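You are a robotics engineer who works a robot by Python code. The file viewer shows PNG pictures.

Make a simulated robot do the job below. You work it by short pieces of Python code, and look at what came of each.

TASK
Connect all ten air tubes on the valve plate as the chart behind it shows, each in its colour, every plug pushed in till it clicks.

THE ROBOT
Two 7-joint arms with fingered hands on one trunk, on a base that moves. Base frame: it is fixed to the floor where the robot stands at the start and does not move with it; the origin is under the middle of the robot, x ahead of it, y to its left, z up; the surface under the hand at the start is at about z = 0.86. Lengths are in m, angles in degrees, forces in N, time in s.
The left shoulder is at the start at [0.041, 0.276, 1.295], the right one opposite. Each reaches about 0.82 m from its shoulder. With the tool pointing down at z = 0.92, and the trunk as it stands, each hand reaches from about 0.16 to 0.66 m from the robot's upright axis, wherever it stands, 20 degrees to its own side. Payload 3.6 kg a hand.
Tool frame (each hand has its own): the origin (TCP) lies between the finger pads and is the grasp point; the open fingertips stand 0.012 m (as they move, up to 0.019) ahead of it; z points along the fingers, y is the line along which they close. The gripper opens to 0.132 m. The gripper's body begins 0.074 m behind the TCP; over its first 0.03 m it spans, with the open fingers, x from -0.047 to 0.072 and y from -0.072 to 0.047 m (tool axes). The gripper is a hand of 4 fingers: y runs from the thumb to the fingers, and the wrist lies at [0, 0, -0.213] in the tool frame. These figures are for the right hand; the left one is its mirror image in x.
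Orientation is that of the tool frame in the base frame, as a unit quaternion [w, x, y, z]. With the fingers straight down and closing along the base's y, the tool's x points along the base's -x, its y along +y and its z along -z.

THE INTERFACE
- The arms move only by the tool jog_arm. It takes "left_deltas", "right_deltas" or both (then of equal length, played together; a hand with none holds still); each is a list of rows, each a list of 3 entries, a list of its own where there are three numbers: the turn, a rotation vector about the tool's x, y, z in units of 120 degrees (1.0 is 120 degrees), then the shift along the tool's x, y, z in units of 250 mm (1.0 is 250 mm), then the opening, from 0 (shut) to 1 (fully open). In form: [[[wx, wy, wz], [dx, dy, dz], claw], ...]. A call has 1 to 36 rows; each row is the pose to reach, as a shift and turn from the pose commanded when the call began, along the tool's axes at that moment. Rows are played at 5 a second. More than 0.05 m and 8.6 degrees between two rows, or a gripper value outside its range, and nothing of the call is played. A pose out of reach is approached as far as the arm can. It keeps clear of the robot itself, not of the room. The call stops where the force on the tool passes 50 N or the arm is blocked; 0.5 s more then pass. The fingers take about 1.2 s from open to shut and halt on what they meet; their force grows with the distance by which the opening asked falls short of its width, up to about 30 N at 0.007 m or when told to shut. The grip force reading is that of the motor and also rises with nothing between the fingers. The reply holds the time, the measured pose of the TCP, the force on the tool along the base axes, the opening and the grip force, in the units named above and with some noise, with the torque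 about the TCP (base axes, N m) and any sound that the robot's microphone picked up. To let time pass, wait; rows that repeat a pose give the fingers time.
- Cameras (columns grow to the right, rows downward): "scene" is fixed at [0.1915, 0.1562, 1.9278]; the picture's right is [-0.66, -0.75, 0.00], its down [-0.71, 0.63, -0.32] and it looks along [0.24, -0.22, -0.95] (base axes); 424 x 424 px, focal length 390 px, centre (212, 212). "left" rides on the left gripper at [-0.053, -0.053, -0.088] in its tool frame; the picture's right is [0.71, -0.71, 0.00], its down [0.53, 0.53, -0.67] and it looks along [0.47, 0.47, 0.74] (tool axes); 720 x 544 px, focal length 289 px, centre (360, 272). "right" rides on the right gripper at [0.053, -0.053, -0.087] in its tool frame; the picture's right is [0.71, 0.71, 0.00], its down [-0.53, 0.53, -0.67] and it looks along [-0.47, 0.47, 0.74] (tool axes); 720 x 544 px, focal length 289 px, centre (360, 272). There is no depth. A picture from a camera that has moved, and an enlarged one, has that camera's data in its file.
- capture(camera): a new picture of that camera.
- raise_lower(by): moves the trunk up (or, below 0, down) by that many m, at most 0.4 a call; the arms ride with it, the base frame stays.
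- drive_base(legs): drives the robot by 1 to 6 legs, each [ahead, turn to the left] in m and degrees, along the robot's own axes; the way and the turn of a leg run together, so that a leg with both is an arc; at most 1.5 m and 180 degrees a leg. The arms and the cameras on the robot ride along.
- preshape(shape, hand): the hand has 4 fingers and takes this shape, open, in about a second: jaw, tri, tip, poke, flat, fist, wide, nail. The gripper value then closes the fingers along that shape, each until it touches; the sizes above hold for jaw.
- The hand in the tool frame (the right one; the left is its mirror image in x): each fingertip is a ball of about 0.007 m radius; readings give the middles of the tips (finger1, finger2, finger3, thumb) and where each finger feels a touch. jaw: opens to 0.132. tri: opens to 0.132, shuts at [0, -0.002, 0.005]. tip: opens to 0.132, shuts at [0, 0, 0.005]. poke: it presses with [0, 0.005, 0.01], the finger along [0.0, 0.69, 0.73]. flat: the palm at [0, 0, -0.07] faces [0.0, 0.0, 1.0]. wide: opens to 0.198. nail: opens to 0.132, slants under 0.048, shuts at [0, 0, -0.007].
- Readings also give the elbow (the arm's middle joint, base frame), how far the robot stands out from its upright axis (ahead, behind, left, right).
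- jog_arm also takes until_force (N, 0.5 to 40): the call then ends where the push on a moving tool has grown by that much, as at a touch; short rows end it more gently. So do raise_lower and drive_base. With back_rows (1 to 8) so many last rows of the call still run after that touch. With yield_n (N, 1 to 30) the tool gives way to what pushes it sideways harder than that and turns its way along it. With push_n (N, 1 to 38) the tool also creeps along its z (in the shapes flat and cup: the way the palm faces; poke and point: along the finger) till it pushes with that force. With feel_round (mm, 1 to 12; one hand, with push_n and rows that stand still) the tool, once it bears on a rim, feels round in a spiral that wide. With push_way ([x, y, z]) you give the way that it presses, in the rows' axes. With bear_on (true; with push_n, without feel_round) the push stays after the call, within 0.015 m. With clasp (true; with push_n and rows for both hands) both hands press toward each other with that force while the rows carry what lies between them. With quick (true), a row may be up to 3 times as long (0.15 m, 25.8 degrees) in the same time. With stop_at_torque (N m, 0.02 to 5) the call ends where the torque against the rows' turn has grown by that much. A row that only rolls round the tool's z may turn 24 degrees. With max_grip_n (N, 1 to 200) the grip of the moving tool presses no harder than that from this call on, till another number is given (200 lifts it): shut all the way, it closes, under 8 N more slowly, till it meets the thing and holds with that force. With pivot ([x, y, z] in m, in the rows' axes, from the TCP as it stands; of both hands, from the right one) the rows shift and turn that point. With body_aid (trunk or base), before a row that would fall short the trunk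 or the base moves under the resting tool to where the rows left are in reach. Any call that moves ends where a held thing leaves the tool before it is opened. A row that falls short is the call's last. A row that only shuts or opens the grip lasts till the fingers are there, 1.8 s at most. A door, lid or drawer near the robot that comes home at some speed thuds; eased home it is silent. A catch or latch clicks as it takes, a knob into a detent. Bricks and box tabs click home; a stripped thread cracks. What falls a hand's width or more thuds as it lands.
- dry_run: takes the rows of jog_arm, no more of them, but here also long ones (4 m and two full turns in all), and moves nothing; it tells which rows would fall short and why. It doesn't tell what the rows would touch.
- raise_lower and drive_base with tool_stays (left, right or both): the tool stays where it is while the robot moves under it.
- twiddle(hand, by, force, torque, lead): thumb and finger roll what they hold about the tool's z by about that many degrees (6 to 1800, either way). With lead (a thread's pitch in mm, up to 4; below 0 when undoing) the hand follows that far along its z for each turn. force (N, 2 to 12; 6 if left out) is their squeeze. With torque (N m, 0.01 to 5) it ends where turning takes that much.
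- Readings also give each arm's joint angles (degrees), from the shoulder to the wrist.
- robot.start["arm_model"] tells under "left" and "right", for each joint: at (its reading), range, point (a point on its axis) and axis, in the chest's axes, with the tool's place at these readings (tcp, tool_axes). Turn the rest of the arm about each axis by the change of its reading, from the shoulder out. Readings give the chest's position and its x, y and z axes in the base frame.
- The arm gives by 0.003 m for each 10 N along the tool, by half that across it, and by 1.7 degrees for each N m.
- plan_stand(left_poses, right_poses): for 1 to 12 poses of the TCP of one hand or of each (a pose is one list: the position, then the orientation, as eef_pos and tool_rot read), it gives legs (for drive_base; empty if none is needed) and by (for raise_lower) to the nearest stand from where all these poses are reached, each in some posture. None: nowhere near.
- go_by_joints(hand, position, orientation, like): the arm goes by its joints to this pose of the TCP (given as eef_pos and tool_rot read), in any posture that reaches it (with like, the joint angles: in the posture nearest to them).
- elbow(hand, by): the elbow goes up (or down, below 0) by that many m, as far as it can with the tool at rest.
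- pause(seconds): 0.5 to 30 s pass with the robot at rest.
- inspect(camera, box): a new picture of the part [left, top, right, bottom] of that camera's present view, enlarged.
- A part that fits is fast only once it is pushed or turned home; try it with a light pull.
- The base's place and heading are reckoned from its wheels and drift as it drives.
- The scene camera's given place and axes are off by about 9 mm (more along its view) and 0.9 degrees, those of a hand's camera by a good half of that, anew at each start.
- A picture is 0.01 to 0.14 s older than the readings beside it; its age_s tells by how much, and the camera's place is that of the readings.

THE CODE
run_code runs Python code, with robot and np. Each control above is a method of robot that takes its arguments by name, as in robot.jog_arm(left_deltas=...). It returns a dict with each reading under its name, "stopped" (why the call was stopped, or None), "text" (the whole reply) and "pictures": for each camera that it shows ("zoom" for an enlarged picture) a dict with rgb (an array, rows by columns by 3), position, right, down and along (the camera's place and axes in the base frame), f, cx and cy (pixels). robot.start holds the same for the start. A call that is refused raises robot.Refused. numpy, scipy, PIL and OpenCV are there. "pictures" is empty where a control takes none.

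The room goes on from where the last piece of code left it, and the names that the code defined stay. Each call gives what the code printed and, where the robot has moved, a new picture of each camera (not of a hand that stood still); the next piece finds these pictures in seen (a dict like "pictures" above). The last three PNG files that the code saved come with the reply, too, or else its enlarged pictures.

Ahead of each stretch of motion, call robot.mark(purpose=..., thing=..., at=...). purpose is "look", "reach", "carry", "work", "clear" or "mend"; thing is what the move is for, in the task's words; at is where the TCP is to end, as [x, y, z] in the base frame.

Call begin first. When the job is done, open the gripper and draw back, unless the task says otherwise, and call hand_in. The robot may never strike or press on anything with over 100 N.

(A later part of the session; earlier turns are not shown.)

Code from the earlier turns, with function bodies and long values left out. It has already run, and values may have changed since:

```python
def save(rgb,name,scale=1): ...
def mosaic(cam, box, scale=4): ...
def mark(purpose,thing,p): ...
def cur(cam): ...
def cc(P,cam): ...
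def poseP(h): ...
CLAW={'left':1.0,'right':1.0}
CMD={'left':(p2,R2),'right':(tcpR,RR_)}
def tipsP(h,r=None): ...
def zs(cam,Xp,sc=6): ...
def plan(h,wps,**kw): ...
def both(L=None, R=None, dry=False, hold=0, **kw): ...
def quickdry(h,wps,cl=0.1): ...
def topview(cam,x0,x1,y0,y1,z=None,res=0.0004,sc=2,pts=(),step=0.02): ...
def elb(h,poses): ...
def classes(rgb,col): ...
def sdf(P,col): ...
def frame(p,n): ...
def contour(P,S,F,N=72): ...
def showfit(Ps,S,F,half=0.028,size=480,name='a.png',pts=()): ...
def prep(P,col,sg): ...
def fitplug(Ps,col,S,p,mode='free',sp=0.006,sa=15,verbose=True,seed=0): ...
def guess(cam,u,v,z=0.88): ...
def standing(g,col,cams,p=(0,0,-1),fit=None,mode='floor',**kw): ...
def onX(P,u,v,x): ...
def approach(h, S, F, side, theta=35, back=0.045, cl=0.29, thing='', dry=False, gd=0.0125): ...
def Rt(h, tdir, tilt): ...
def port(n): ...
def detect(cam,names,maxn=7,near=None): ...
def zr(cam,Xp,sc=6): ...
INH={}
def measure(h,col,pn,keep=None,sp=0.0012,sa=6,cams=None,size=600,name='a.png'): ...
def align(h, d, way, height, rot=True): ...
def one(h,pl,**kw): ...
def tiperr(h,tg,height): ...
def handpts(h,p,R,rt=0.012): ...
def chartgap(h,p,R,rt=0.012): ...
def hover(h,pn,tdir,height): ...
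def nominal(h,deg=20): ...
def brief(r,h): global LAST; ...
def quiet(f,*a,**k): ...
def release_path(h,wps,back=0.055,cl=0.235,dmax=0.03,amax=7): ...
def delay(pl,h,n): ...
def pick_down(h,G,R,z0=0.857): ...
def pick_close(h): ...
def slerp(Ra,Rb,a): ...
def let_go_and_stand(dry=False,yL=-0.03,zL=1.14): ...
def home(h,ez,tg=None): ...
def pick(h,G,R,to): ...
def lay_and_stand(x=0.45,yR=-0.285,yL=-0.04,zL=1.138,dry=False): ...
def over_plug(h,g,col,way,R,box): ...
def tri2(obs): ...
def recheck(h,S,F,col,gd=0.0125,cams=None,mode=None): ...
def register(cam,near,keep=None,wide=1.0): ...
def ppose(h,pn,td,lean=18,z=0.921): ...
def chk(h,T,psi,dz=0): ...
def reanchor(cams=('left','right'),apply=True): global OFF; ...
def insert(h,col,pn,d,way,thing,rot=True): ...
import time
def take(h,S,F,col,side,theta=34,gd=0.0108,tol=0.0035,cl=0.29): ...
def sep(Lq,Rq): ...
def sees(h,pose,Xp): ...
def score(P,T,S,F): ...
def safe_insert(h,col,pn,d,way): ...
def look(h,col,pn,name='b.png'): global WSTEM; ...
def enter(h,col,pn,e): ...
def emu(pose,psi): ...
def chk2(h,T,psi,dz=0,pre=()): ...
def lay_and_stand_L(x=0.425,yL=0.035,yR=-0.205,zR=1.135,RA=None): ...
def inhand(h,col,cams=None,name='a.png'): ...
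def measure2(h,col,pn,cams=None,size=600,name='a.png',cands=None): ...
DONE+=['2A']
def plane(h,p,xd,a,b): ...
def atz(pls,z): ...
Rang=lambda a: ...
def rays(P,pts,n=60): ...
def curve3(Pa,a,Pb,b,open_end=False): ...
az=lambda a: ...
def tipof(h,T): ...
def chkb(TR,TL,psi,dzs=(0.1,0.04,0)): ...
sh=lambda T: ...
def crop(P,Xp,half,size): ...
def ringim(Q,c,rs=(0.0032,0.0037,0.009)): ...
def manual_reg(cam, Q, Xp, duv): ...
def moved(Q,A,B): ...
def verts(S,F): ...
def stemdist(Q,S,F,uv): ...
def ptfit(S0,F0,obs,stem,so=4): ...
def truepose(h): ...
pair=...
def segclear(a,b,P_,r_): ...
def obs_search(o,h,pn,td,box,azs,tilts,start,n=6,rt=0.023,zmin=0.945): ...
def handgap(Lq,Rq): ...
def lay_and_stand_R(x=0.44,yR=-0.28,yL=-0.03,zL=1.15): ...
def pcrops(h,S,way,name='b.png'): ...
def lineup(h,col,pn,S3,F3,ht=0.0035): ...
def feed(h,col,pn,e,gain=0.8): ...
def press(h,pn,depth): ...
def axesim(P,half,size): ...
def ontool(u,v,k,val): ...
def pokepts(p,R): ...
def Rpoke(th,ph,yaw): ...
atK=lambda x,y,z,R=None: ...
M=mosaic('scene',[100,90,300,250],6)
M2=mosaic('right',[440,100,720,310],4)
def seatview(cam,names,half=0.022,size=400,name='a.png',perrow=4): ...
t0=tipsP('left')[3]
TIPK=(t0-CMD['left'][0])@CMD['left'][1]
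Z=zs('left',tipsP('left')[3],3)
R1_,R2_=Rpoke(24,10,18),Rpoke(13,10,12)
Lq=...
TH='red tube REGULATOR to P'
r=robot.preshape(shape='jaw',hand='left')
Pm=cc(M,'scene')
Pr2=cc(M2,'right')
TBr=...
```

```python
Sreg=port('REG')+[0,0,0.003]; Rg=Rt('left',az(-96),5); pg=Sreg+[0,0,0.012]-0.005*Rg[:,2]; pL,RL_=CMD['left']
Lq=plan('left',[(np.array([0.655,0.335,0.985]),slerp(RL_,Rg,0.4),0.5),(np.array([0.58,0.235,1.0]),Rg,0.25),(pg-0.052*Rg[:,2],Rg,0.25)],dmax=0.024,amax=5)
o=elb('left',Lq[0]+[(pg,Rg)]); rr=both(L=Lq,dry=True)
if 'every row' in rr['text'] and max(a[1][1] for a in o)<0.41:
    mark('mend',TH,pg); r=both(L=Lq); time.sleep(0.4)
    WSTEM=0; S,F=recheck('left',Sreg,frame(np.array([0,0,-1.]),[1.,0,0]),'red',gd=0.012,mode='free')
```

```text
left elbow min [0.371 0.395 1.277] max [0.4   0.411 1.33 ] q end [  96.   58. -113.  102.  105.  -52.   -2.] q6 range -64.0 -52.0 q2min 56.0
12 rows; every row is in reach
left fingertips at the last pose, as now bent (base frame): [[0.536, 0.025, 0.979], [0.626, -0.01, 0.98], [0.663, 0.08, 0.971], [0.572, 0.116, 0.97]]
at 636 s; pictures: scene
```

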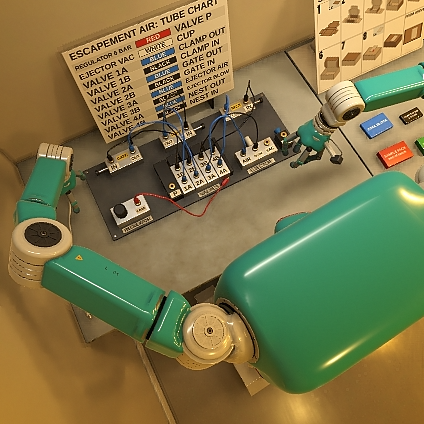

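```python
mark('mend',TH,pg); r=robot.elbow(hand='left',by=0.025); brief(r,'left'); CMD['left']=poseP('left'); pL,RL_=CMD['left']
Lq=plan('left',[(np.array([0.655,0.335,0.985]),slerp(RL_,Rg,0.4),0.5),(np.array([0.58,0.235,1.0]),Rg,0.25),(pg-0.052*Rg[:,2],Rg,0.25)],dmax=0.024,amax=5)
o=elb('left',Lq[0]+[(pg,Rg)]); rr=both(L=Lq,dry=True)
if 'every row' in rr['text'] and max(a[1][1] for a in o)<0.41:
    r=both(L=Lq); time.sleep(0.4)
    WSTEM=0; S,F=recheck('left',Sreg,frame(np.array([0,0,-1.]),[1.,0,0]),'red',gd=0.012,mode='free')
```

```text
t 637.0 
  left [0.685 0.381 0.927] F [0.4 0.2 0.4] w 0.1313 grip 0.0 q [98, 52, -130, 72, 107, -48, -48] elb [0.41 0.37 1.3 ]
left elbow min [0.377 0.362 1.302] max [0.41  0.383 1.369] q end [ 107.   53. -129.  101.  117.  -41.   -8.] q6 range -56.0 -41.0 q2min 52.0
12 rows; every row is in reach
left fingertips at the last pose, as now bent (base frame): [[0.533, 0.024, 0.981], [0.629, -0.013, 0.981], [0.667, 0.082, 0.972], [0.571, 0.119, 0.97]]
t 639.9 
  left [0.565 0.21  0.981] F [0.8 0.4 0.5] w 0.0332 grip 0.1 q [108, 60, -122, 104, 115, -51, -7] elb [0.38 0.39 1.35]
  left err mm [ 0.6 -3.1 -1.1] deg [-0.16 -0.18  0.11]
score 82 shoulder [0.5641 0.2079 0.9115] way [-0.0211 -0.0275 -0.9994] tip [0.5639 0.2076 0.9015]
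grasp point in tool [ 2.5 -2.  56.2] angle 3.7
at 640 s; pictures: scene, left, a.png
```

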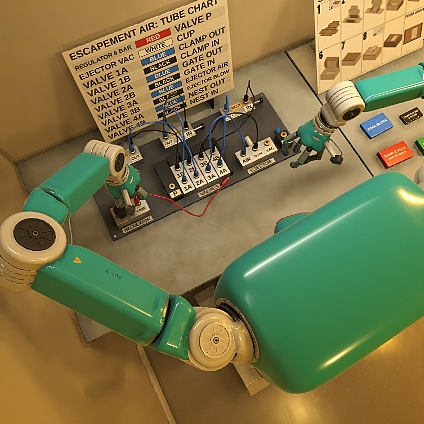

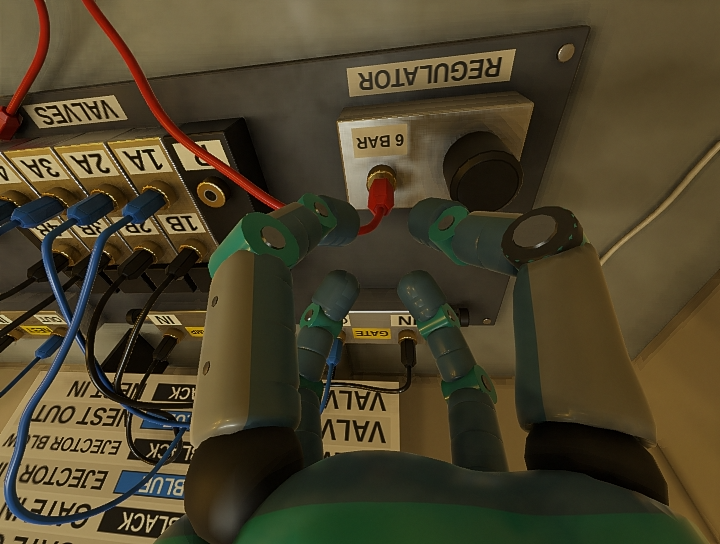

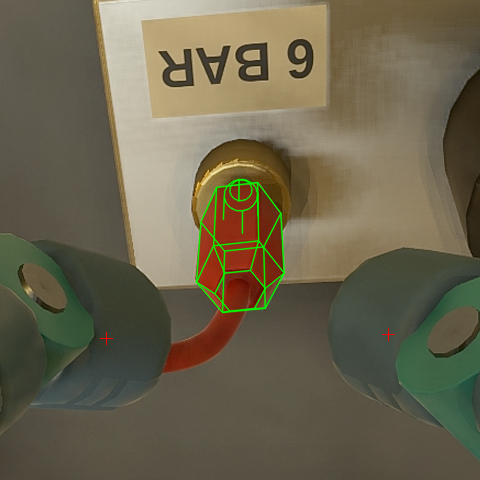

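```python
CMD['left']=poseP('left'); pg=np.array([0.5635,0.208,0.9117+0.012])-0.005*Rg[:,2]
Lq=plan('left',[(pg+[0,0.0005,0.03],Rg,0.25),(pg,Rg,0.25)],dmax=0.005,amax=3)
r=both(L=Lq,until_force=5); time.sleep(0.3); print(r.get('left_touch'))
S,F=recheck('left',S,F,'red',gd=0.012,mode='free')
```

```text
t 642.8 
  left [0.564 0.211 0.929] F [ 0.  -0.5 -0.2] w 0.0336 grip 0.0 q [103, 56, -123, 102, 112, -46, -6] elb [0.4  0.38 1.33]
  left err mm [-1.   2.6  0.5] deg [-0.16  0.04 -0.38]
None
score 91 shoulder [0.563  0.2091 0.9119] way [-0.0047 -0.0073 -1.    ] tip [0.563  0.2091 0.9019]
grasp point in tool [-0.4  1.4  5.4] angle 4.7
at 643 s; pictures: scene, left, a.png
```

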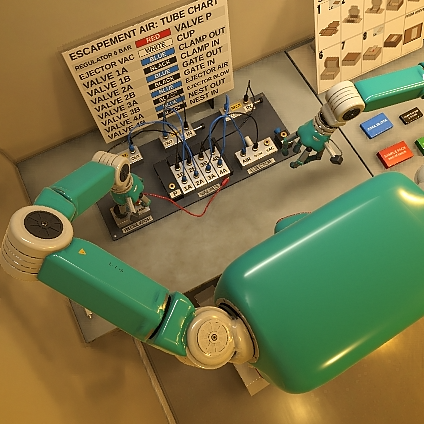

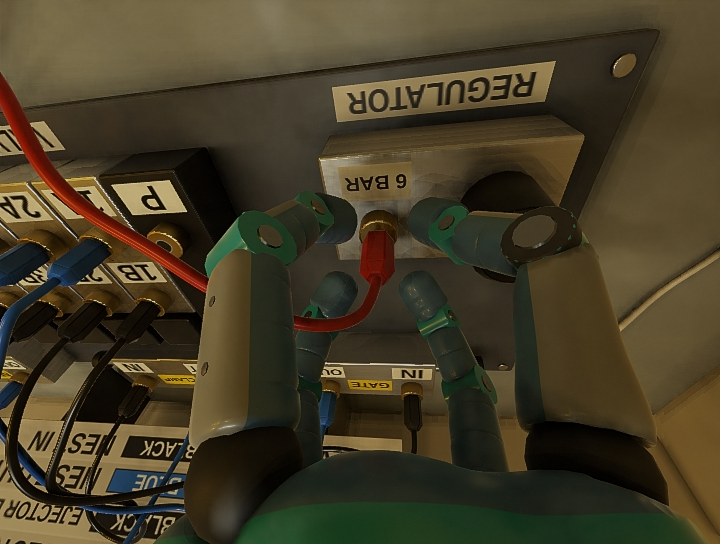

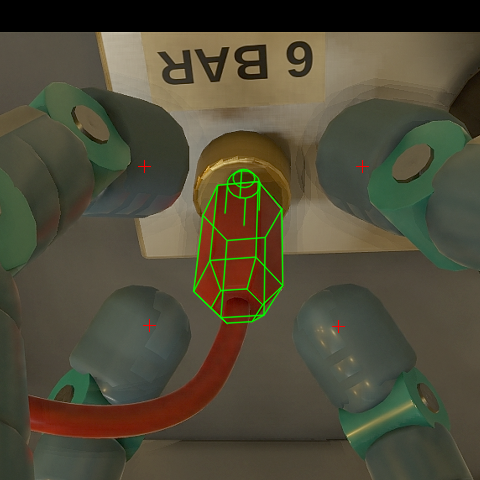

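```python
h='left'; p,R=CMD[h]; p=p+[-0.0005,-0.001,0]
r=one(h,([(p,R)]*4,[0.2,0.12,0,0]),max_grip_n=13); print(r[h+'_fingertips'])
r=one(h,([(p+[0,0,0.003*i],R) for i in range(1,7)],[0]*6),until_force=12); time.sleep(0.3)
inhand('left','red',('left','right'))
```

```text
t 644.4 
  left [0.562 0.21  0.929] F [ 0.3 -0.4 -0.4] w 0.0193 grip 13.1 q [103, 56, -123, 102, 112, -45, -6] elb [0.4  0.38 1.33]
  left err mm [ 0.6  2.1 -0.3] deg [-0.2   0.07 -0.33]
[[-0.0106, -0.0003, 0.0028], [-0.0002, 0.0114, 0.0026], [0.0104, 0.0, 0.0025], [0.001, -0.0095, 0.0022]]
t 646.1  heard: pop
  left [0.563 0.211 0.947] F [ 0.4  0.1 -0.1] w 0.019 grip 13.0 q [105, 57, -122, 103, 113, -48, -6] elb [0.39 0.38 1.34]
  left err mm [-0.3  1.9  0.7] deg [-0.22 -0.04 -0.34]
111.0 [ 1.7 -1.4 15.1] [ 0.14 -0.06  0.99]
111.0 [ 1.8 -1.5 15.1] [ 0.14 -0.07  0.99]
109.0 [ 1.8 -1.5 15.1] [ 0.14 -0.07  0.99]
102.0 [ 1.8 -1.6 15.1] [ 0.14 -0.07  0.99]
at 646 s; pictures: scene, left, a.png
```

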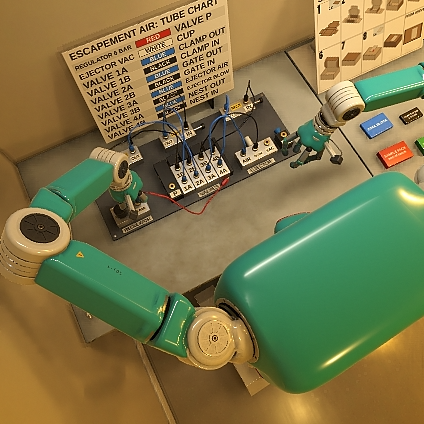

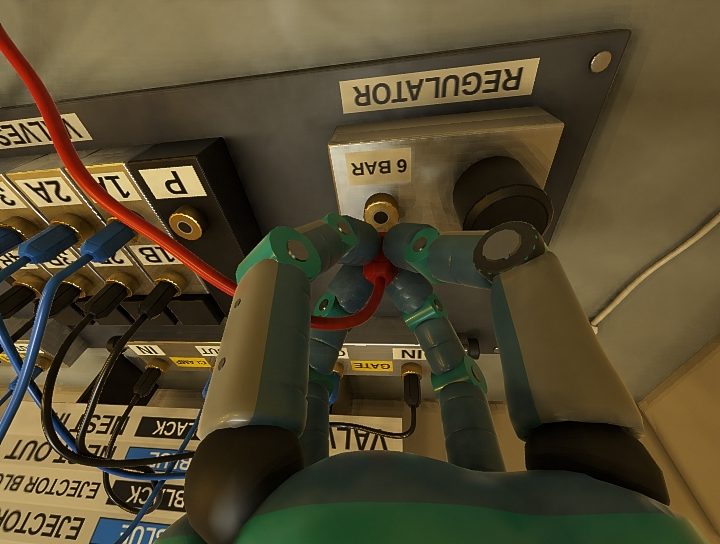

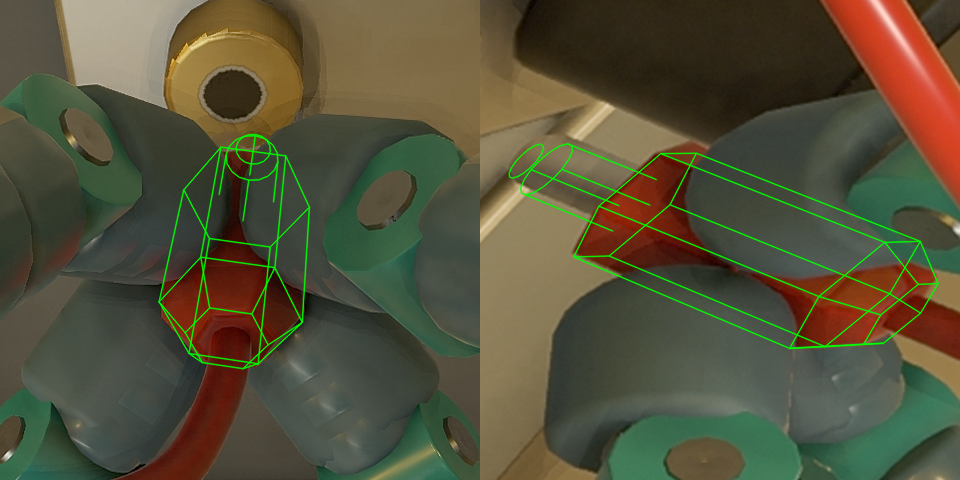

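```python
CMD['left']=poseP('left'); pL,RL_=CMD['left']
Lq=plan('left',[(np.array([0.548,0.195,1.0]),RL_,0),(np.array([0.475,0.09,1.09]),Rt('left',az(-92),2),0),(np.array([0.422,-0.01,1.152]),Rt('left',az(-90),0),0)],dmax=0.02,amax=5)
o=elb('left',Lq[0]); rr=both(L=Lq,dry=True)
if 'every row' in rr['text'] and max(a[1][1] for a in o)<0.41:
    mark('mend',TH,Lq[0][-1][0]); r=both(L=Lq); time.sleep(3); save(cur('right')['rgb'],'c.png',1.3)
```

```text
left elbow min [0.348 0.243 1.341] max [0.389 0.385 1.483] q end [ 139.   40. -105.  116.  135.  -62.   33.] q6 range -62.0 -48.0 q2min 40.0
19 rows; every row is in reach
left fingertips at the last pose, as now bent (base frame): [[0.395, -0.13, 1.149], [0.41, -0.134, 1.149], [0.414, -0.119, 1.15], [0.4, -0.116, 1.15]]
t 650.4 
  left [ 0.423 -0.012  1.154] F [0.1 0.  0.3] w 0.019 grip 13.0 q [139, 40, -104, 115, 136, -63, 33] elb [0.35 0.24 1.48]
  left err mm [ 0.1 -2.7 -0.2] deg [0.3  0.39 0.08]
at 650 s; pictures: scene, left, c.png
```

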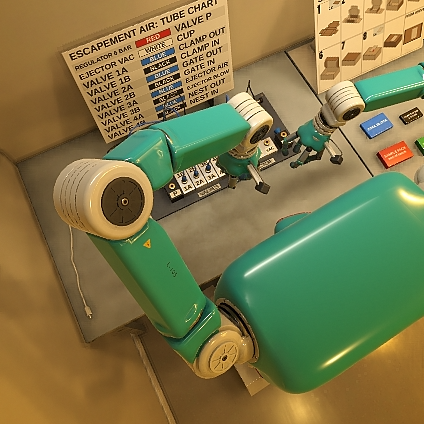

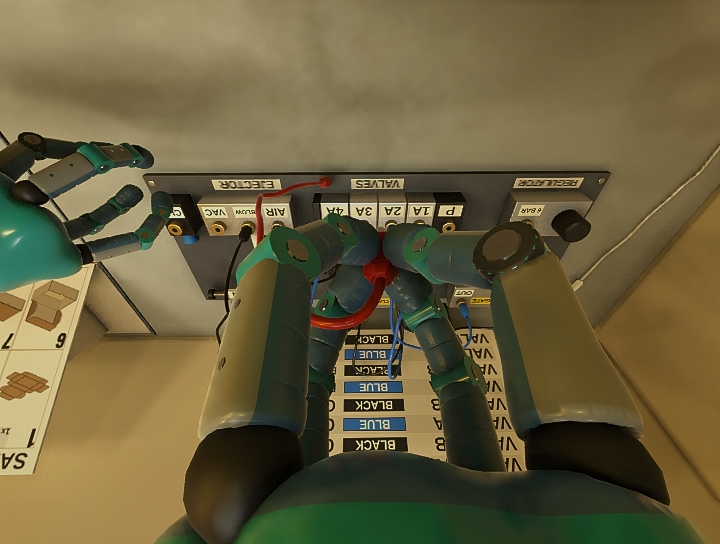

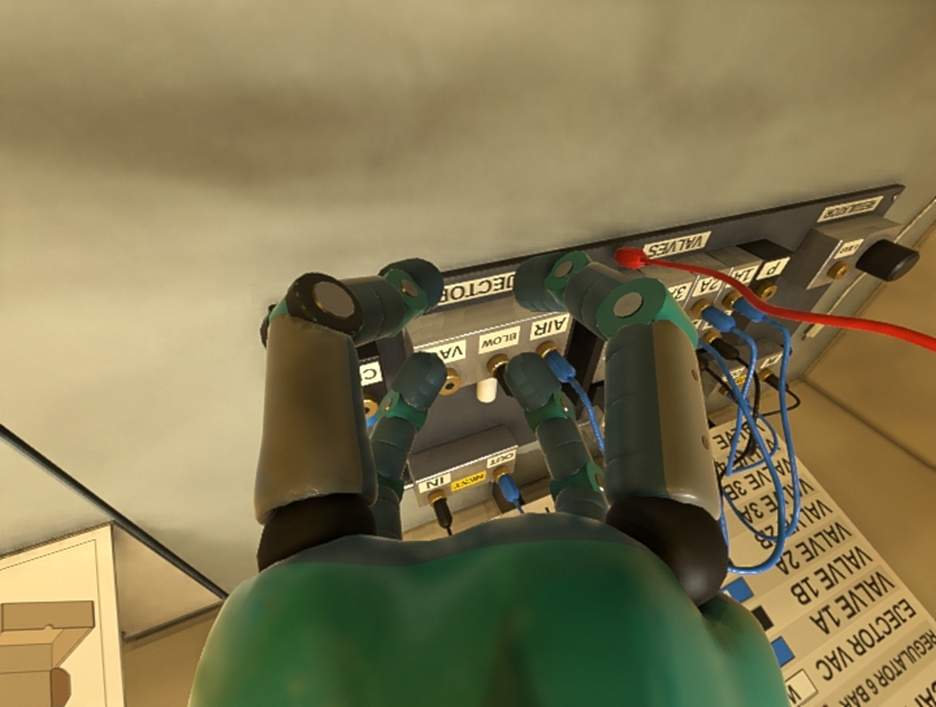

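```python
CMD['left']=poseP('left'); pL,RL_=CMD['left']
Lq=plan('left',[(np.array([0.415,-0.02,1.172]),RL_,0),(np.array([0.405,-0.035,1.172]),RL_,0)],dmax=0.005,amax=5)
rr=both(L=Lq,dry=True)
if 'every row' in rr['text']:
    mark('mend',TH,Lq[0][-1][0]); r=both(L=Lq); time.sleep(3.2); save(cur('right')['rgb'],'c.png',1.3)
```

```text
10 rows; every row is in reach
left fingertips at the last pose, as now bent (base frame): [[0.373, -0.147, 1.169], [0.388, -0.151, 1.169], [0.392, -0.136, 1.17], [0.377, -0.132, 1.17]]
t 653.0 
  left [ 0.408 -0.032  1.173] F [ 0.1 -0.6  0.2] w 0.019 grip 13.3 q [142, 38, -102, 113, 140, -64, 34] elb [0.34 0.23 1.5 ]
  left err mm [1.1 1.9 0.4] deg [ 0.02 -0.11 -0.08]
at 655 s; pictures: scene, left, c.png
```

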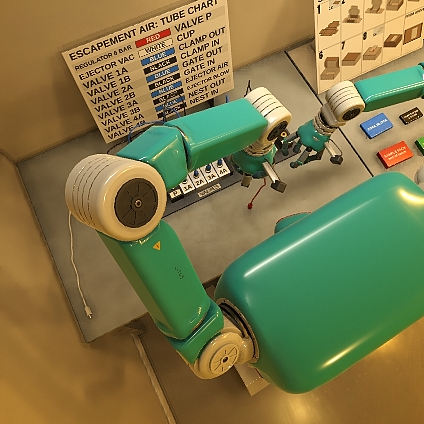

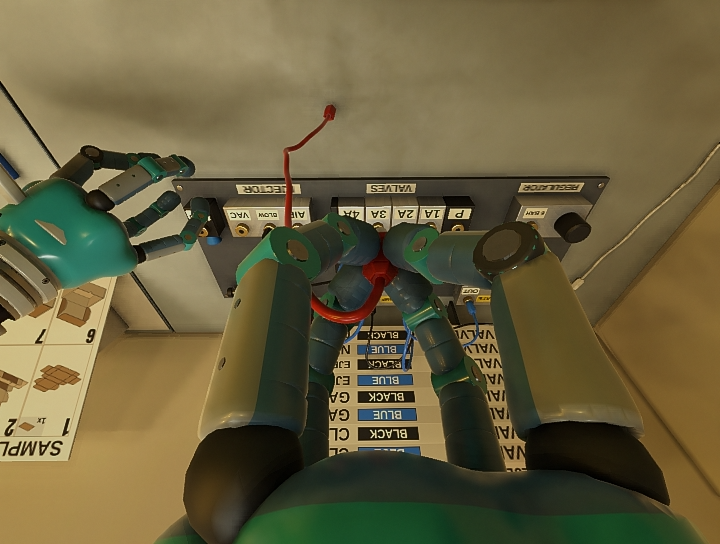

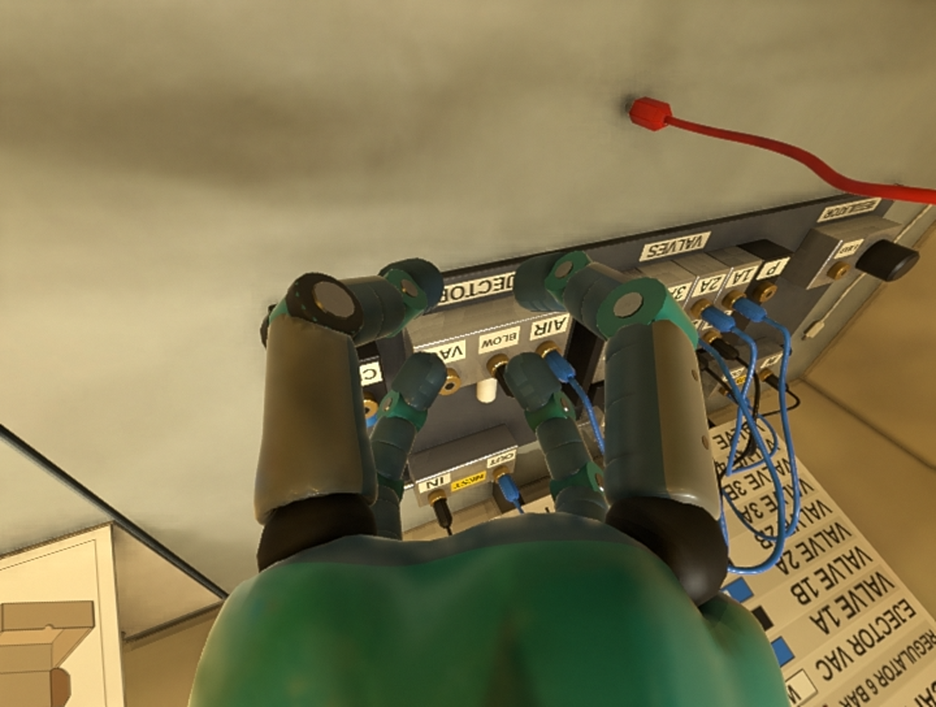

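```python
g=tri2([('left',330,112),('right',650/1.3,113/1.3),('scene',250,206)]); print(g)
S,F=standing(g,'red',('right','left','scene'),p=(0,0.1,-1),mode='free')
approach('right',S,F,[0,1,0],theta=37,gd=0.011,cl=0.27,dry=True)
```

```text
[ 0.4166 -0.0741  0.8823]
score 243 shoulder [ 0.4161 -0.0736  0.8723] way [-0.0367  0.0398 -0.9985] tip [ 0.4157 -0.0732  0.8623]
right elbow min [ 0.385 -0.583  1.046] max [ 0.399 -0.5    1.179] q end [ 42.  42. -67. 126.  56. -55.  44.] q6 range -69.0 -55.0 q2min 42.0
tool z [-0.0284  0.6331 -0.7735]
16 rows; every row is in reach
right fingertips at the last pose, as now bent (base frame): [[0.367, -0.165, 0.893], [0.401, -0.175, 0.892], [0.392, -0.201, 0.869], [0.358, -0.191, 0.871]]
at 655 s; pictures: scene, a.png
```

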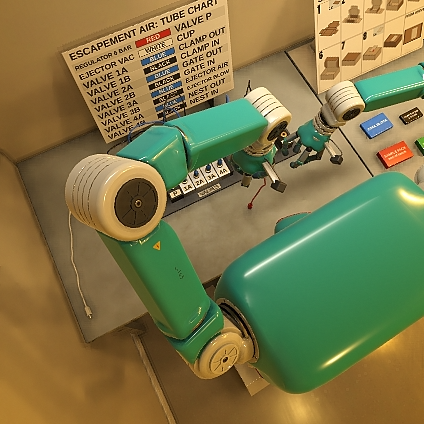

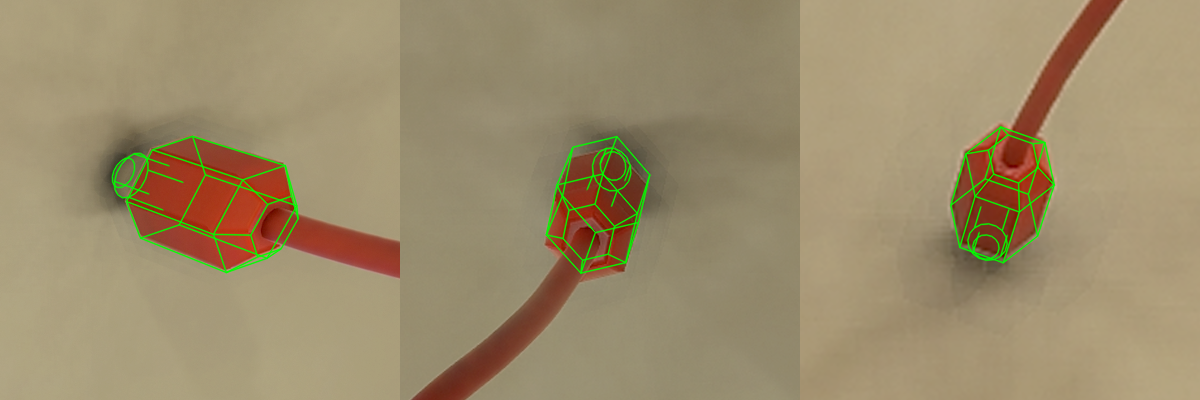

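```python
S=S-[0,0,0.0012]
_m=mark
def mark(purpose,thing,p): _m('mend' if MEND else purpose,thing,p)
MEND=True
ok=take('right',S,F,'red',[0,1,0],theta=35,gd=0.011,cl=0.26); print(ok)
if ok:
    inhand('right','red',('right',),name='b.png'); inhand('left','red',('left',),name='c.png')
    for h in ('left','right'):
        St,Ft=INH[h]; print(h,St,Ft[:,0],np.degrees(np.arccos(Ft[2,0])))
```

```text
right elbow min [ 0.385 -0.582  1.049] max [ 0.404 -0.494  1.179] q end [ 43.  41. -68. 126.  56. -57.  45.] q6 range -69.0 -57.0 q2min 41.0
tool z [-0.0292  0.6057 -0.7952]
16 rows; every row is in reach
right fingertips at the last pose, as now bent (base frame): [[0.367, -0.165, 0.891], [0.401, -0.174, 0.89], [0.392, -0.201, 0.869], [0.358, -0.192, 0.87]]
t 659.1 
  right [ 0.414 -0.077  0.882] F [-0.6  0.9  0.1] w 0.0348 grip 0.1 q [44, 41, -69, 126, 56, -58, 46] elb [ 0.4  -0.49  1.05]
  right err mm [-2.3  0.8 -3.1] deg [-0.35  0.39  0.24]
[[0.023, -0.0001, 0.0048], [0.0003, 0.0239, 0.0044], [-0.0239, -0.0003, 0.0055], [0.0003, -0.0239, 0.005]]
score 113 shoulder [ 0.4161 -0.0722  0.8701] way [-0.0403  0.0426 -0.9983] tip [ 0.4157 -0.0718  0.8601]
grasp point in tool [-0.3  2.9  3.5] angle 34.5
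t 661.4 
  right [ 0.414 -0.077  0.882] F [-1.   0.7  0.2] w 0.0177 grip 12.9 q [44, 41, -69, 126, 56, -58, 46] elb [ 0.4  -0.49  1.05]
  right err mm [-2.2  0.7 -3. ] deg [-0.35  0.39  0.24]
[[0.0105, 0.0001, 0.0026], [0.0003, 0.0097, 0.0022], [-0.0105, 0.0003, 0.0037], [-0.0007, -0.0119, 0.0039]] [[0.0063, 0.0009, 0.0025], [0.001, 0.0062, 0.0025], [-0.0068, -0.0003, 0.003], [-0.0024, -0.0083, 0.0046]]
True
70.0 [-3.3 -1.3 13.2] [-0.24 -0.2   0.95]
73.0 [-3.1 -1.5 13. ] [-0.24 -0.2   0.95]
74.0 [-3.1 -1.9 13. ] [-0.24 -0.22  0.95]
72.0 [-3.2 -1.7 13.3] [-0.23 -0.22  0.95]
47.0 [ 1.4 -1.4 15.3] [ 0.11 -0.08  0.99]
47.0 [ 1.5 -1.5 15.3] [ 0.11 -0.09  0.99]
45.0 [ 1.9 -1.9 15.2] [ 0.13 -0.11  0.98]
39.0 [ 2.1 -1.9 15.3] [ 0.14 -0.11  0.98]
left [ 0.0014 -0.0014  0.0153] [ 0.106  -0.0802  0.9911] 7.6387357050434606
right [-0.0031 -0.0019  0.013 ] [-0.2383 -0.2181  0.9464] 18.84852687908836
at 661 s; pictures: scene, right, a.png, b.png, c.png
```

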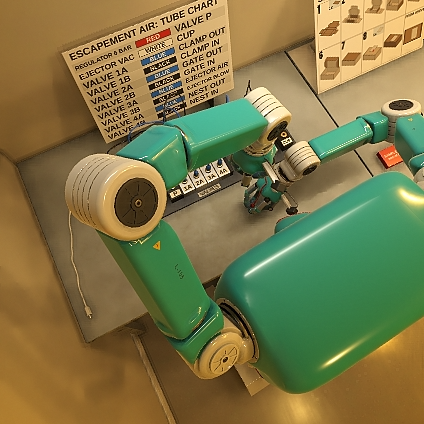

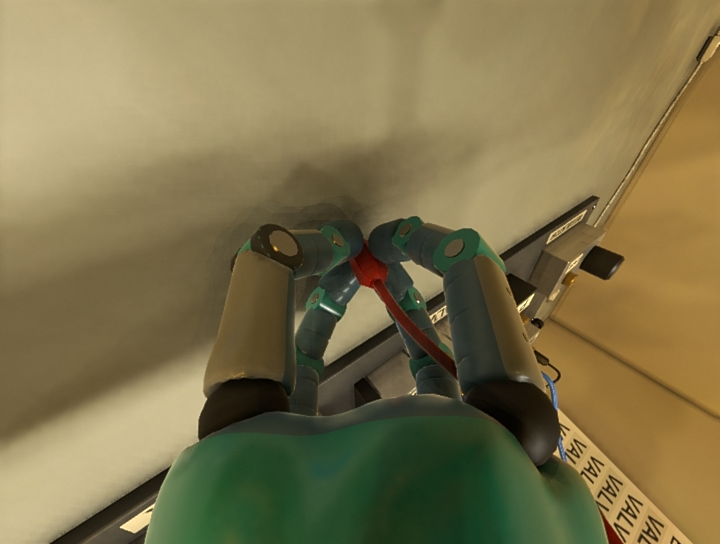

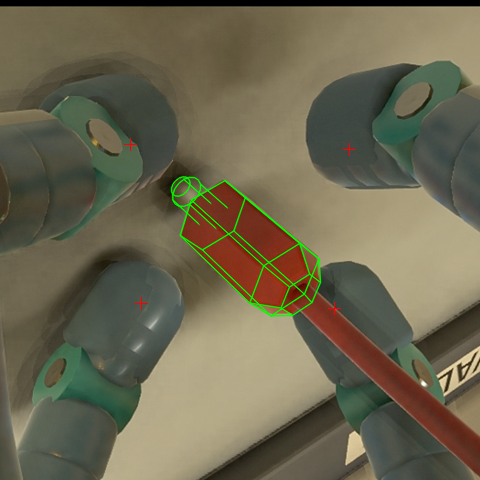

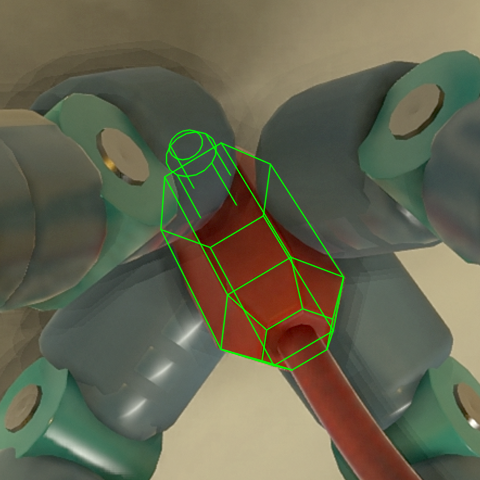

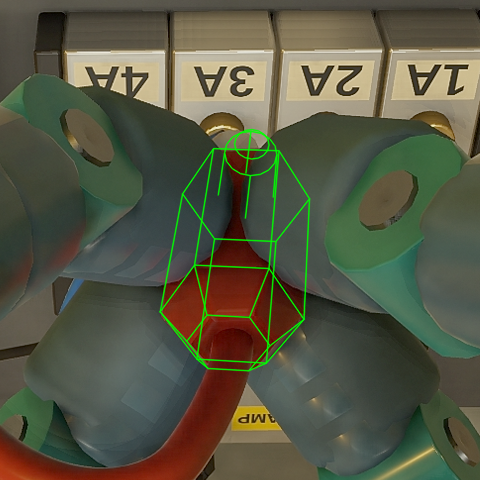

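```python
TL=hover('left','REG',az(-90),0.03); TR=(np.array([0.48,0.0,0.968]),Rt('right',az(70),30))
CMD['left']=poseP('left'); CMD['right']=poseP('right'); pR,RR=CMD['right']
Lq=plan('left',[(np.array([0.45,0.08,1.115]),Rt('left',az(-90),5),0),(np.array([0.535,0.19,1.03]),TL[1],0),(*TL,0)],dmax=0.022,amax=5)
Rq=plan('right',[(pR+[0.002,0.003,0.035],RR,0),(np.array([0.445,-0.04,0.96]),Rt('right',az(80),33),0),(*TR,0)],dmax=0.011,amax=4)
sep(Lq,Rq); o=elb('left',Lq[0]); elb('right',Rq[0]); g=handgap(Lq,Rq); rr=both(L=Lq,R=Rq,dry=True)
if 'every row' in rr['text'] and max(a[1][1] for a in o)<0.405 and g>0.02:
    mark('carry',TH,TL[0]); r=both(L=Lq,R=Rq,hold=1); time.sleep(0.7)
    WSTEM=1; d,way,S=measure2('left','red','REG'); Qs=pcrops('left',S,way)
```

```text
sep 0.213 0.285
left elbow min [0.339 0.235 1.341] max [0.385 0.394 1.492] q end [ 106.   59. -122.  102.  117.  -49.   -4.] q6 range -63.0 -49.0 q2min 39.0
right elbow min [ 0.402 -0.493  1.052] max [ 0.465 -0.382  1.089] q end [ 61.  24. -63. 117.  53. -79.  74.] q6 range -79.0 -58.0 q2min 24.0
hand gap 0.126 at row 0 of 19
19 rows; every row is in reach
left fingertips at the last pose, as now bent (base frame): [[0.588, 0.044, 0.963], [0.603, 0.041, 0.962], [0.608, 0.055, 0.961], [0.593, 0.058, 0.962]]
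right fingertips at the last pose, as now bent (base frame): [[0.461, -0.121, 0.971], [0.473, -0.129, 0.971], [0.466, -0.14, 0.963], [0.452, -0.13, 0.962]]
t 665.9 
  left [0.565 0.21  0.964] F [-0.1  0.9 -0.3] w 0.0187 grip 13.1 q [106, 60, -122, 103, 116, -49, -3] elb [0.38 0.39 1.34]
  right [ 0.479 -0.001  0.969] F [-0.3 -0.5  0.3] w 0.0181 grip 13.2 q [60, 24, -62, 118, 53, -79, 75] elb [ 0.47 -0.38  1.09]
  left err mm [-1.  -0.2  0.4] deg [ 0.13 -0.17  0.31]
  right err mm [ 0.2 -0.3  0.4] deg [ 0.39 -0.11 -0.35]
left ports ['REG', 'P'] dv [0.2 0.1 0.1] [-0.   -0.    0.11] res 0.04
right ports ['REG', 'P', 'VAC', 'CUP'] dv [-1.1  0.9 -1.5] [-0.04 -0.03 -0.03] res 0.07
106.0 [ 0.  -2.3 29.3] [-0.7 -4.6]
105.0 [-0.  -2.3 29.5] [-0.5 -4.6]
104.0 [-0.1 -2.4 29.5] [-0.4 -4.8]
104.0 [ 0.1 -2.2 29.2] [-0.9 -4.2]
tip-port mm [ 0.  -2.3 29.3] lean deg [-0.7 -4.6] in tool [ 1.   0.2 16.6] [ 0.036 -0.031  0.999]
at 666 s; pictures: scene, right, left, a.png, b.png
```

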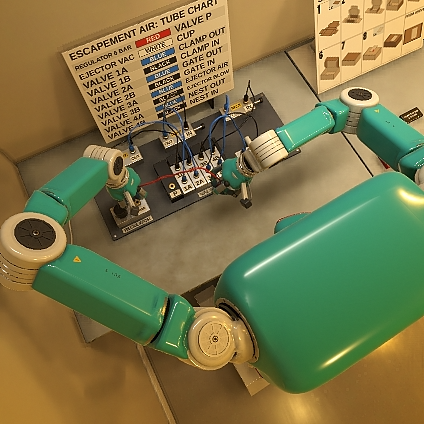

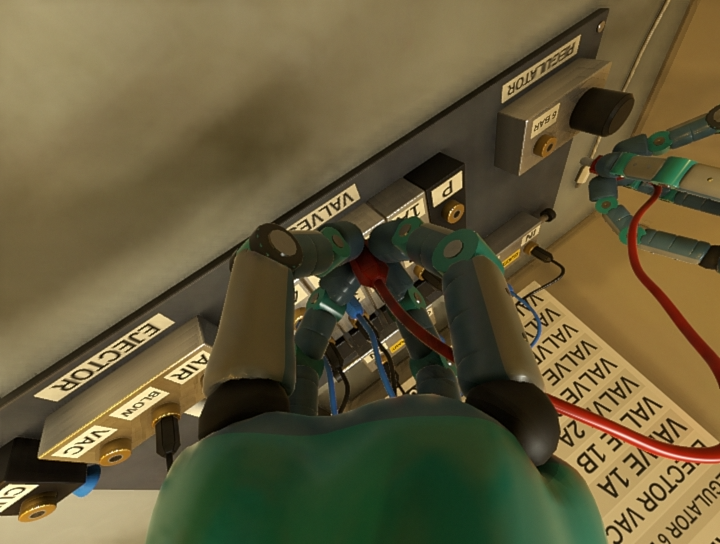

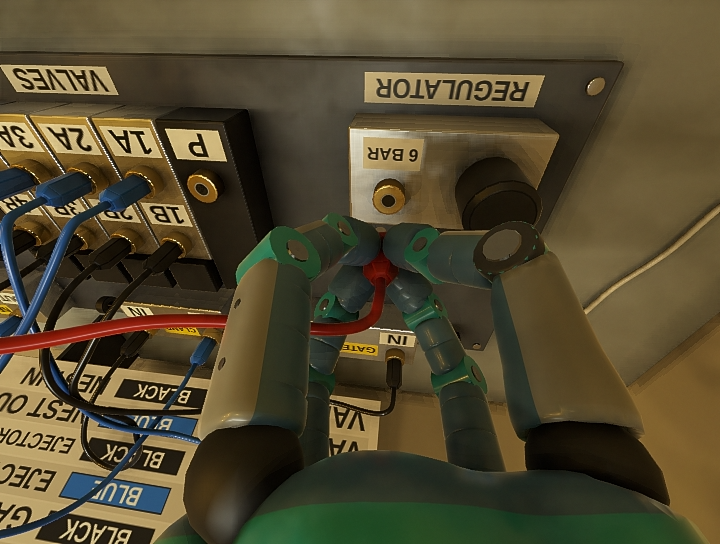

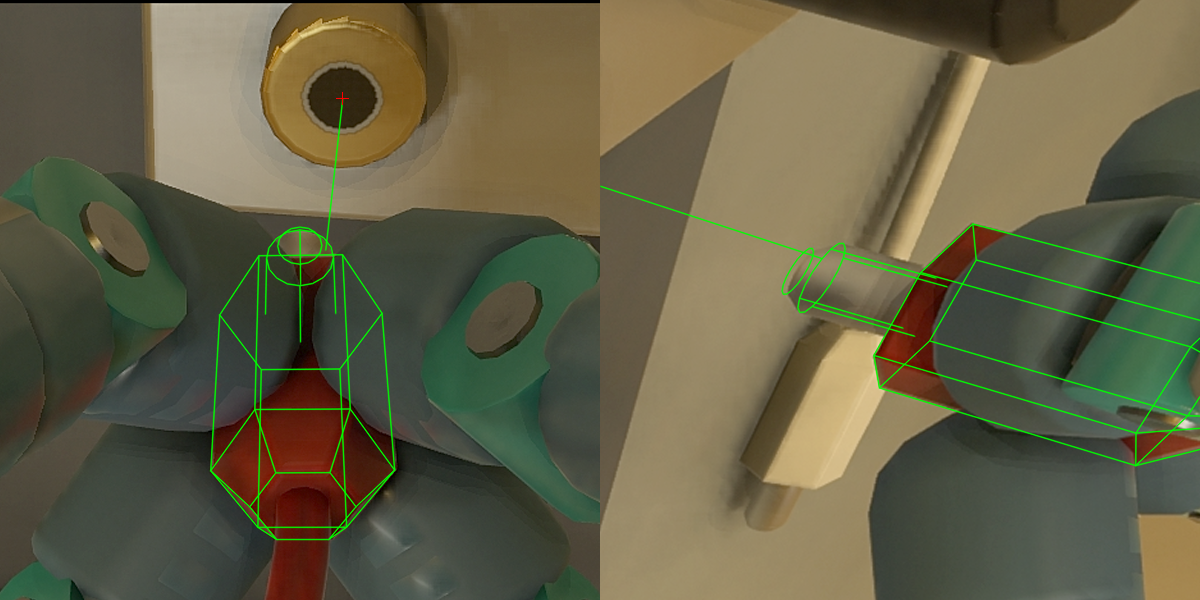

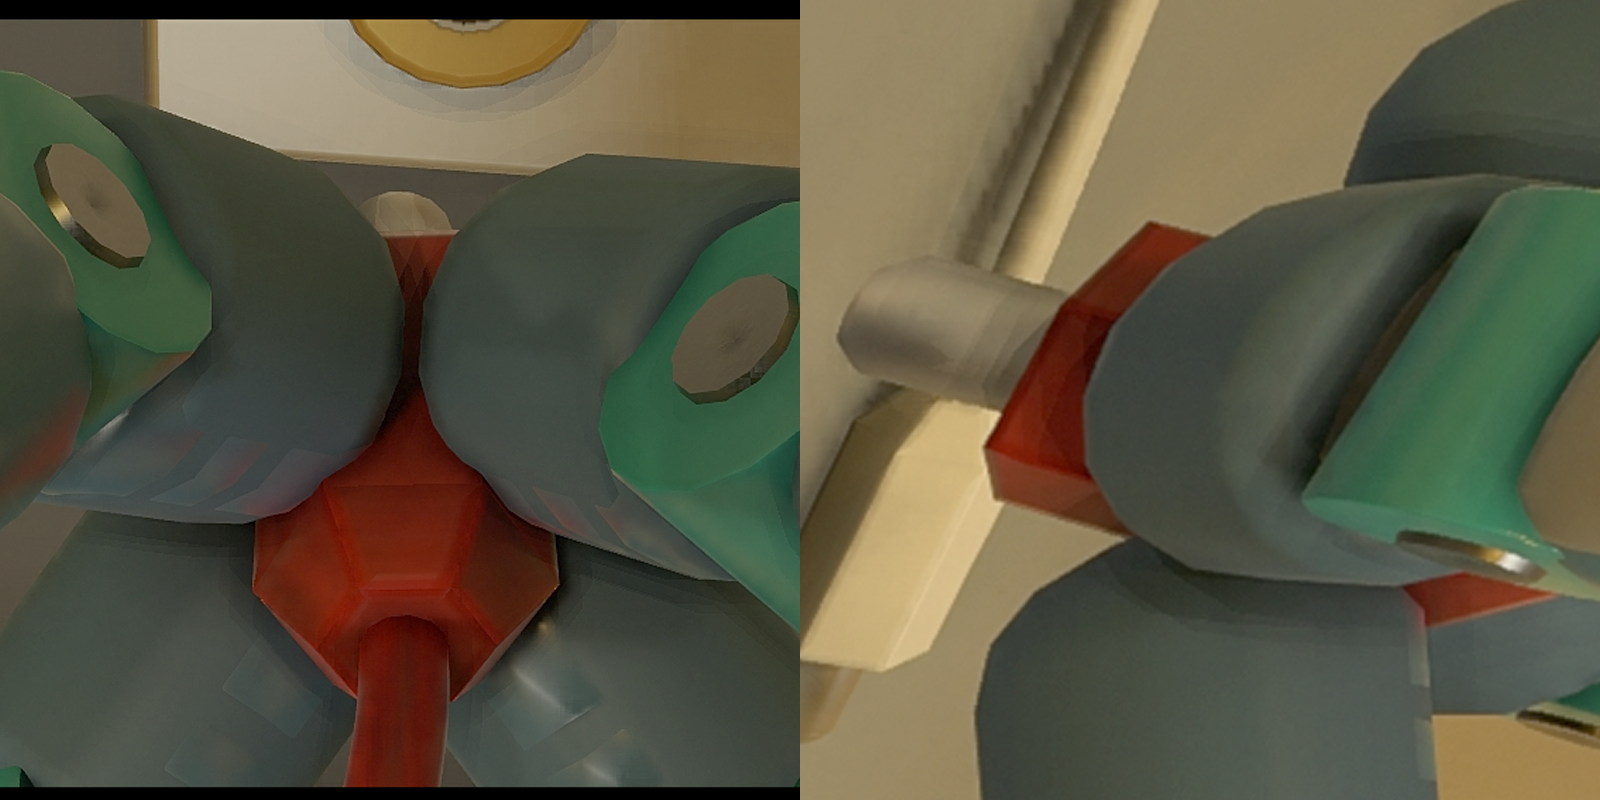

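```python
obs=[(Qs[0],[('B',(327,485)),('B',(482,485)),('B',(253,590)),('B',(558,585)),('C',(358,590)),('C',(450,589)),('C',(318,645)),('C',(497,643))]),
     (Qs[1],[('A',(186,448)),('A',(194,498)),('A',(349,222)),('A',(266,301)),('B',(627,627))])]
stem=[[(360,208),(398,191),(432,200),(449,228)],[(36,338),(57,373),(120,388),(198,408),(85,268),(128,255),(195,272),(260,290),(50,300)]]
p,R=truepose('left'); S3,F3=ptfit(S,R@INH['left'][1],obs,stem); tip=S3+0.01*F3[:,0]; print('tip-port',((tip-port('REG'))*1000).round(1),'lean',np.degrees(F3[:2,0]).round(1))
if np.linalg.norm(S3-S)<0.002:
    e=lineup('left','red','REG',S3,F3); Qs=pair('left','REG',name='c.png',size=500)
    if np.linalg.norm(e[:2])<0.0016: e=feed('left','red','REG',e); Qs=pair('left','REG')
```

```text
res [-1  1 -1  1  1 -1  0 -2 -1  0  3  0  0  0  0  2 -3  2  2  1 -2  4  1 -1 -2 -4  1  1  1 -1 -4  3  5  1  1 -1  3  5  6  1  0  1 -2]
tip-port [ 0.2 -2.3 29.2] lean [-0.2 -4.8]
every row is in reach 0.1623
left elbow min [0.387 0.364 1.324] max [0.408 0.386 1.342] q end [ 103.   52. -126.  101.  110.  -44.    4.] q6 range -48.0 -44.0 q2min 52.0
t 667.6 
  left [0.562 0.209 0.939] F [0.4 1.2 0.2] w 0.0189 grip 9.1 q [106, 55, -124, 103, 111, -47, 3] elb [0.4  0.37 1.34]
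  left err mm [-0.7  0.4 -1.1] deg [-0.15  0.1  -0.2 ]
left ports ['P'] dv [-0.3 -0.3 -0.2] [ 0.02 -0.05  0.13] res | right ports ['REG', 'P', 'VAC', 'CUP'] dv [-1.1  0.9 -1.4] [
tip-port mm [-1.7  0.3  2.6] lean deg [-0.4  0.5] in tool [ 1.2 -0.3 16.4] [ 0.044 -0.034  0.998]
at 668 s; pictures: scene, left, b.png, c.png
```

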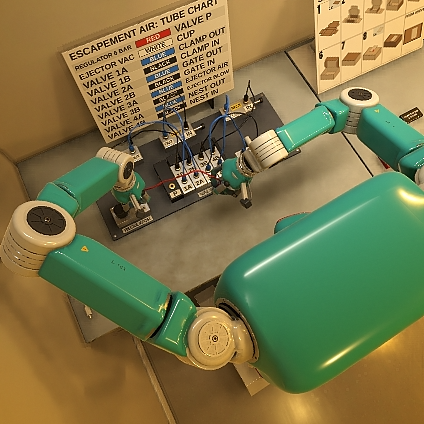

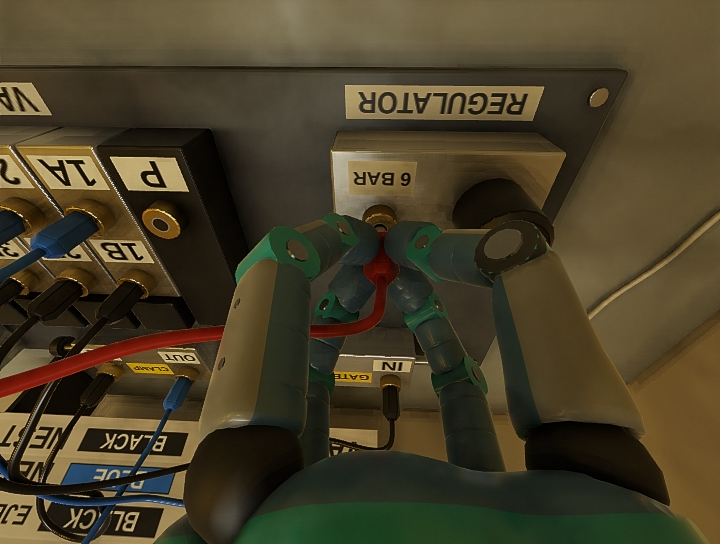

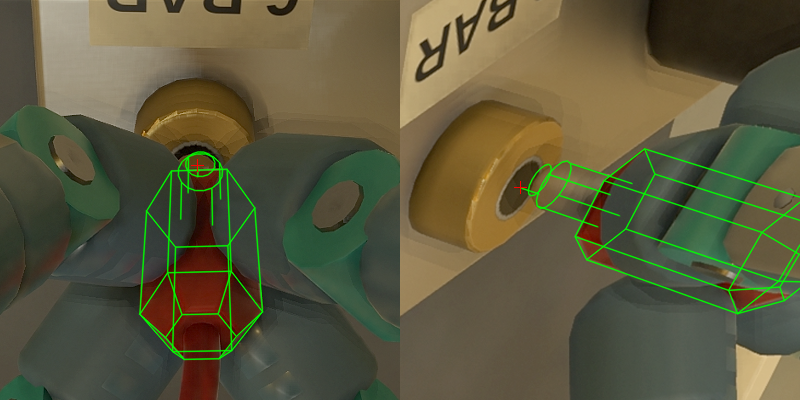

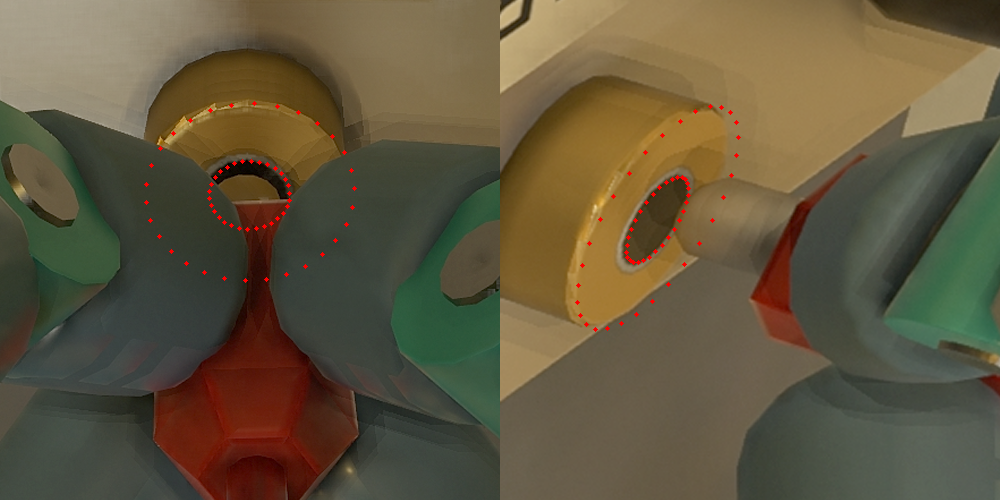

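```python
def feed(h,col,pn,e,gain=0.8):
    p,R=CMD[h]; dz=e[2]+0.0052; s=np.array([gain*e[0],gain*e[1],0]); z0=max(0,e[2]-0.002); n=int(np.ceil((dz-z0)/0.002))
    r=one(h,([(p-s-[0,0,z0+(dz-z0)*i/n],R) for i in range(0,n+1)],[0]*(n+1)),until_force=6); time.sleep(0.3); e,_=look(h,col,pn); return e
e=feed('left','red','REG',e); Qs=pair('left','REG',name='c.png',size=500)
if e[2]<-0.0024 and np.linalg.norm(e[:2])<0.001:
    ok=press('left','REG',-e[2]); Qs=pair('left','REG',size=500)
```

```text
t 669.1 
  left [0.564 0.209 0.933] F [-0.3  0.3  4.3] w 0.019 grip 12.5 q [104, 54, -124, 102, 111, -47, 3] elb [0.4  0.37 1.33]
  left err mm [ 0.6 -1.7 -1.5] deg [-0.13  0.02 -0.14]
left ports ['P'] dv [-0.1  0.4 -0. ] [-0.01 -0.03  0.1 ] res | right ports ['P', 'VAC', 'CUP'] dv [-1.1  0.8 -1.5] [-0.04 -
tip-port mm [ 1.7 -1.3 -5.1] lean deg [-1.1  2. ] in tool [ 1.4 -0.4 16.2] [ 0.053 -0.064  0.997]
at 669 s; pictures: scene, left, b.png, c.png
```

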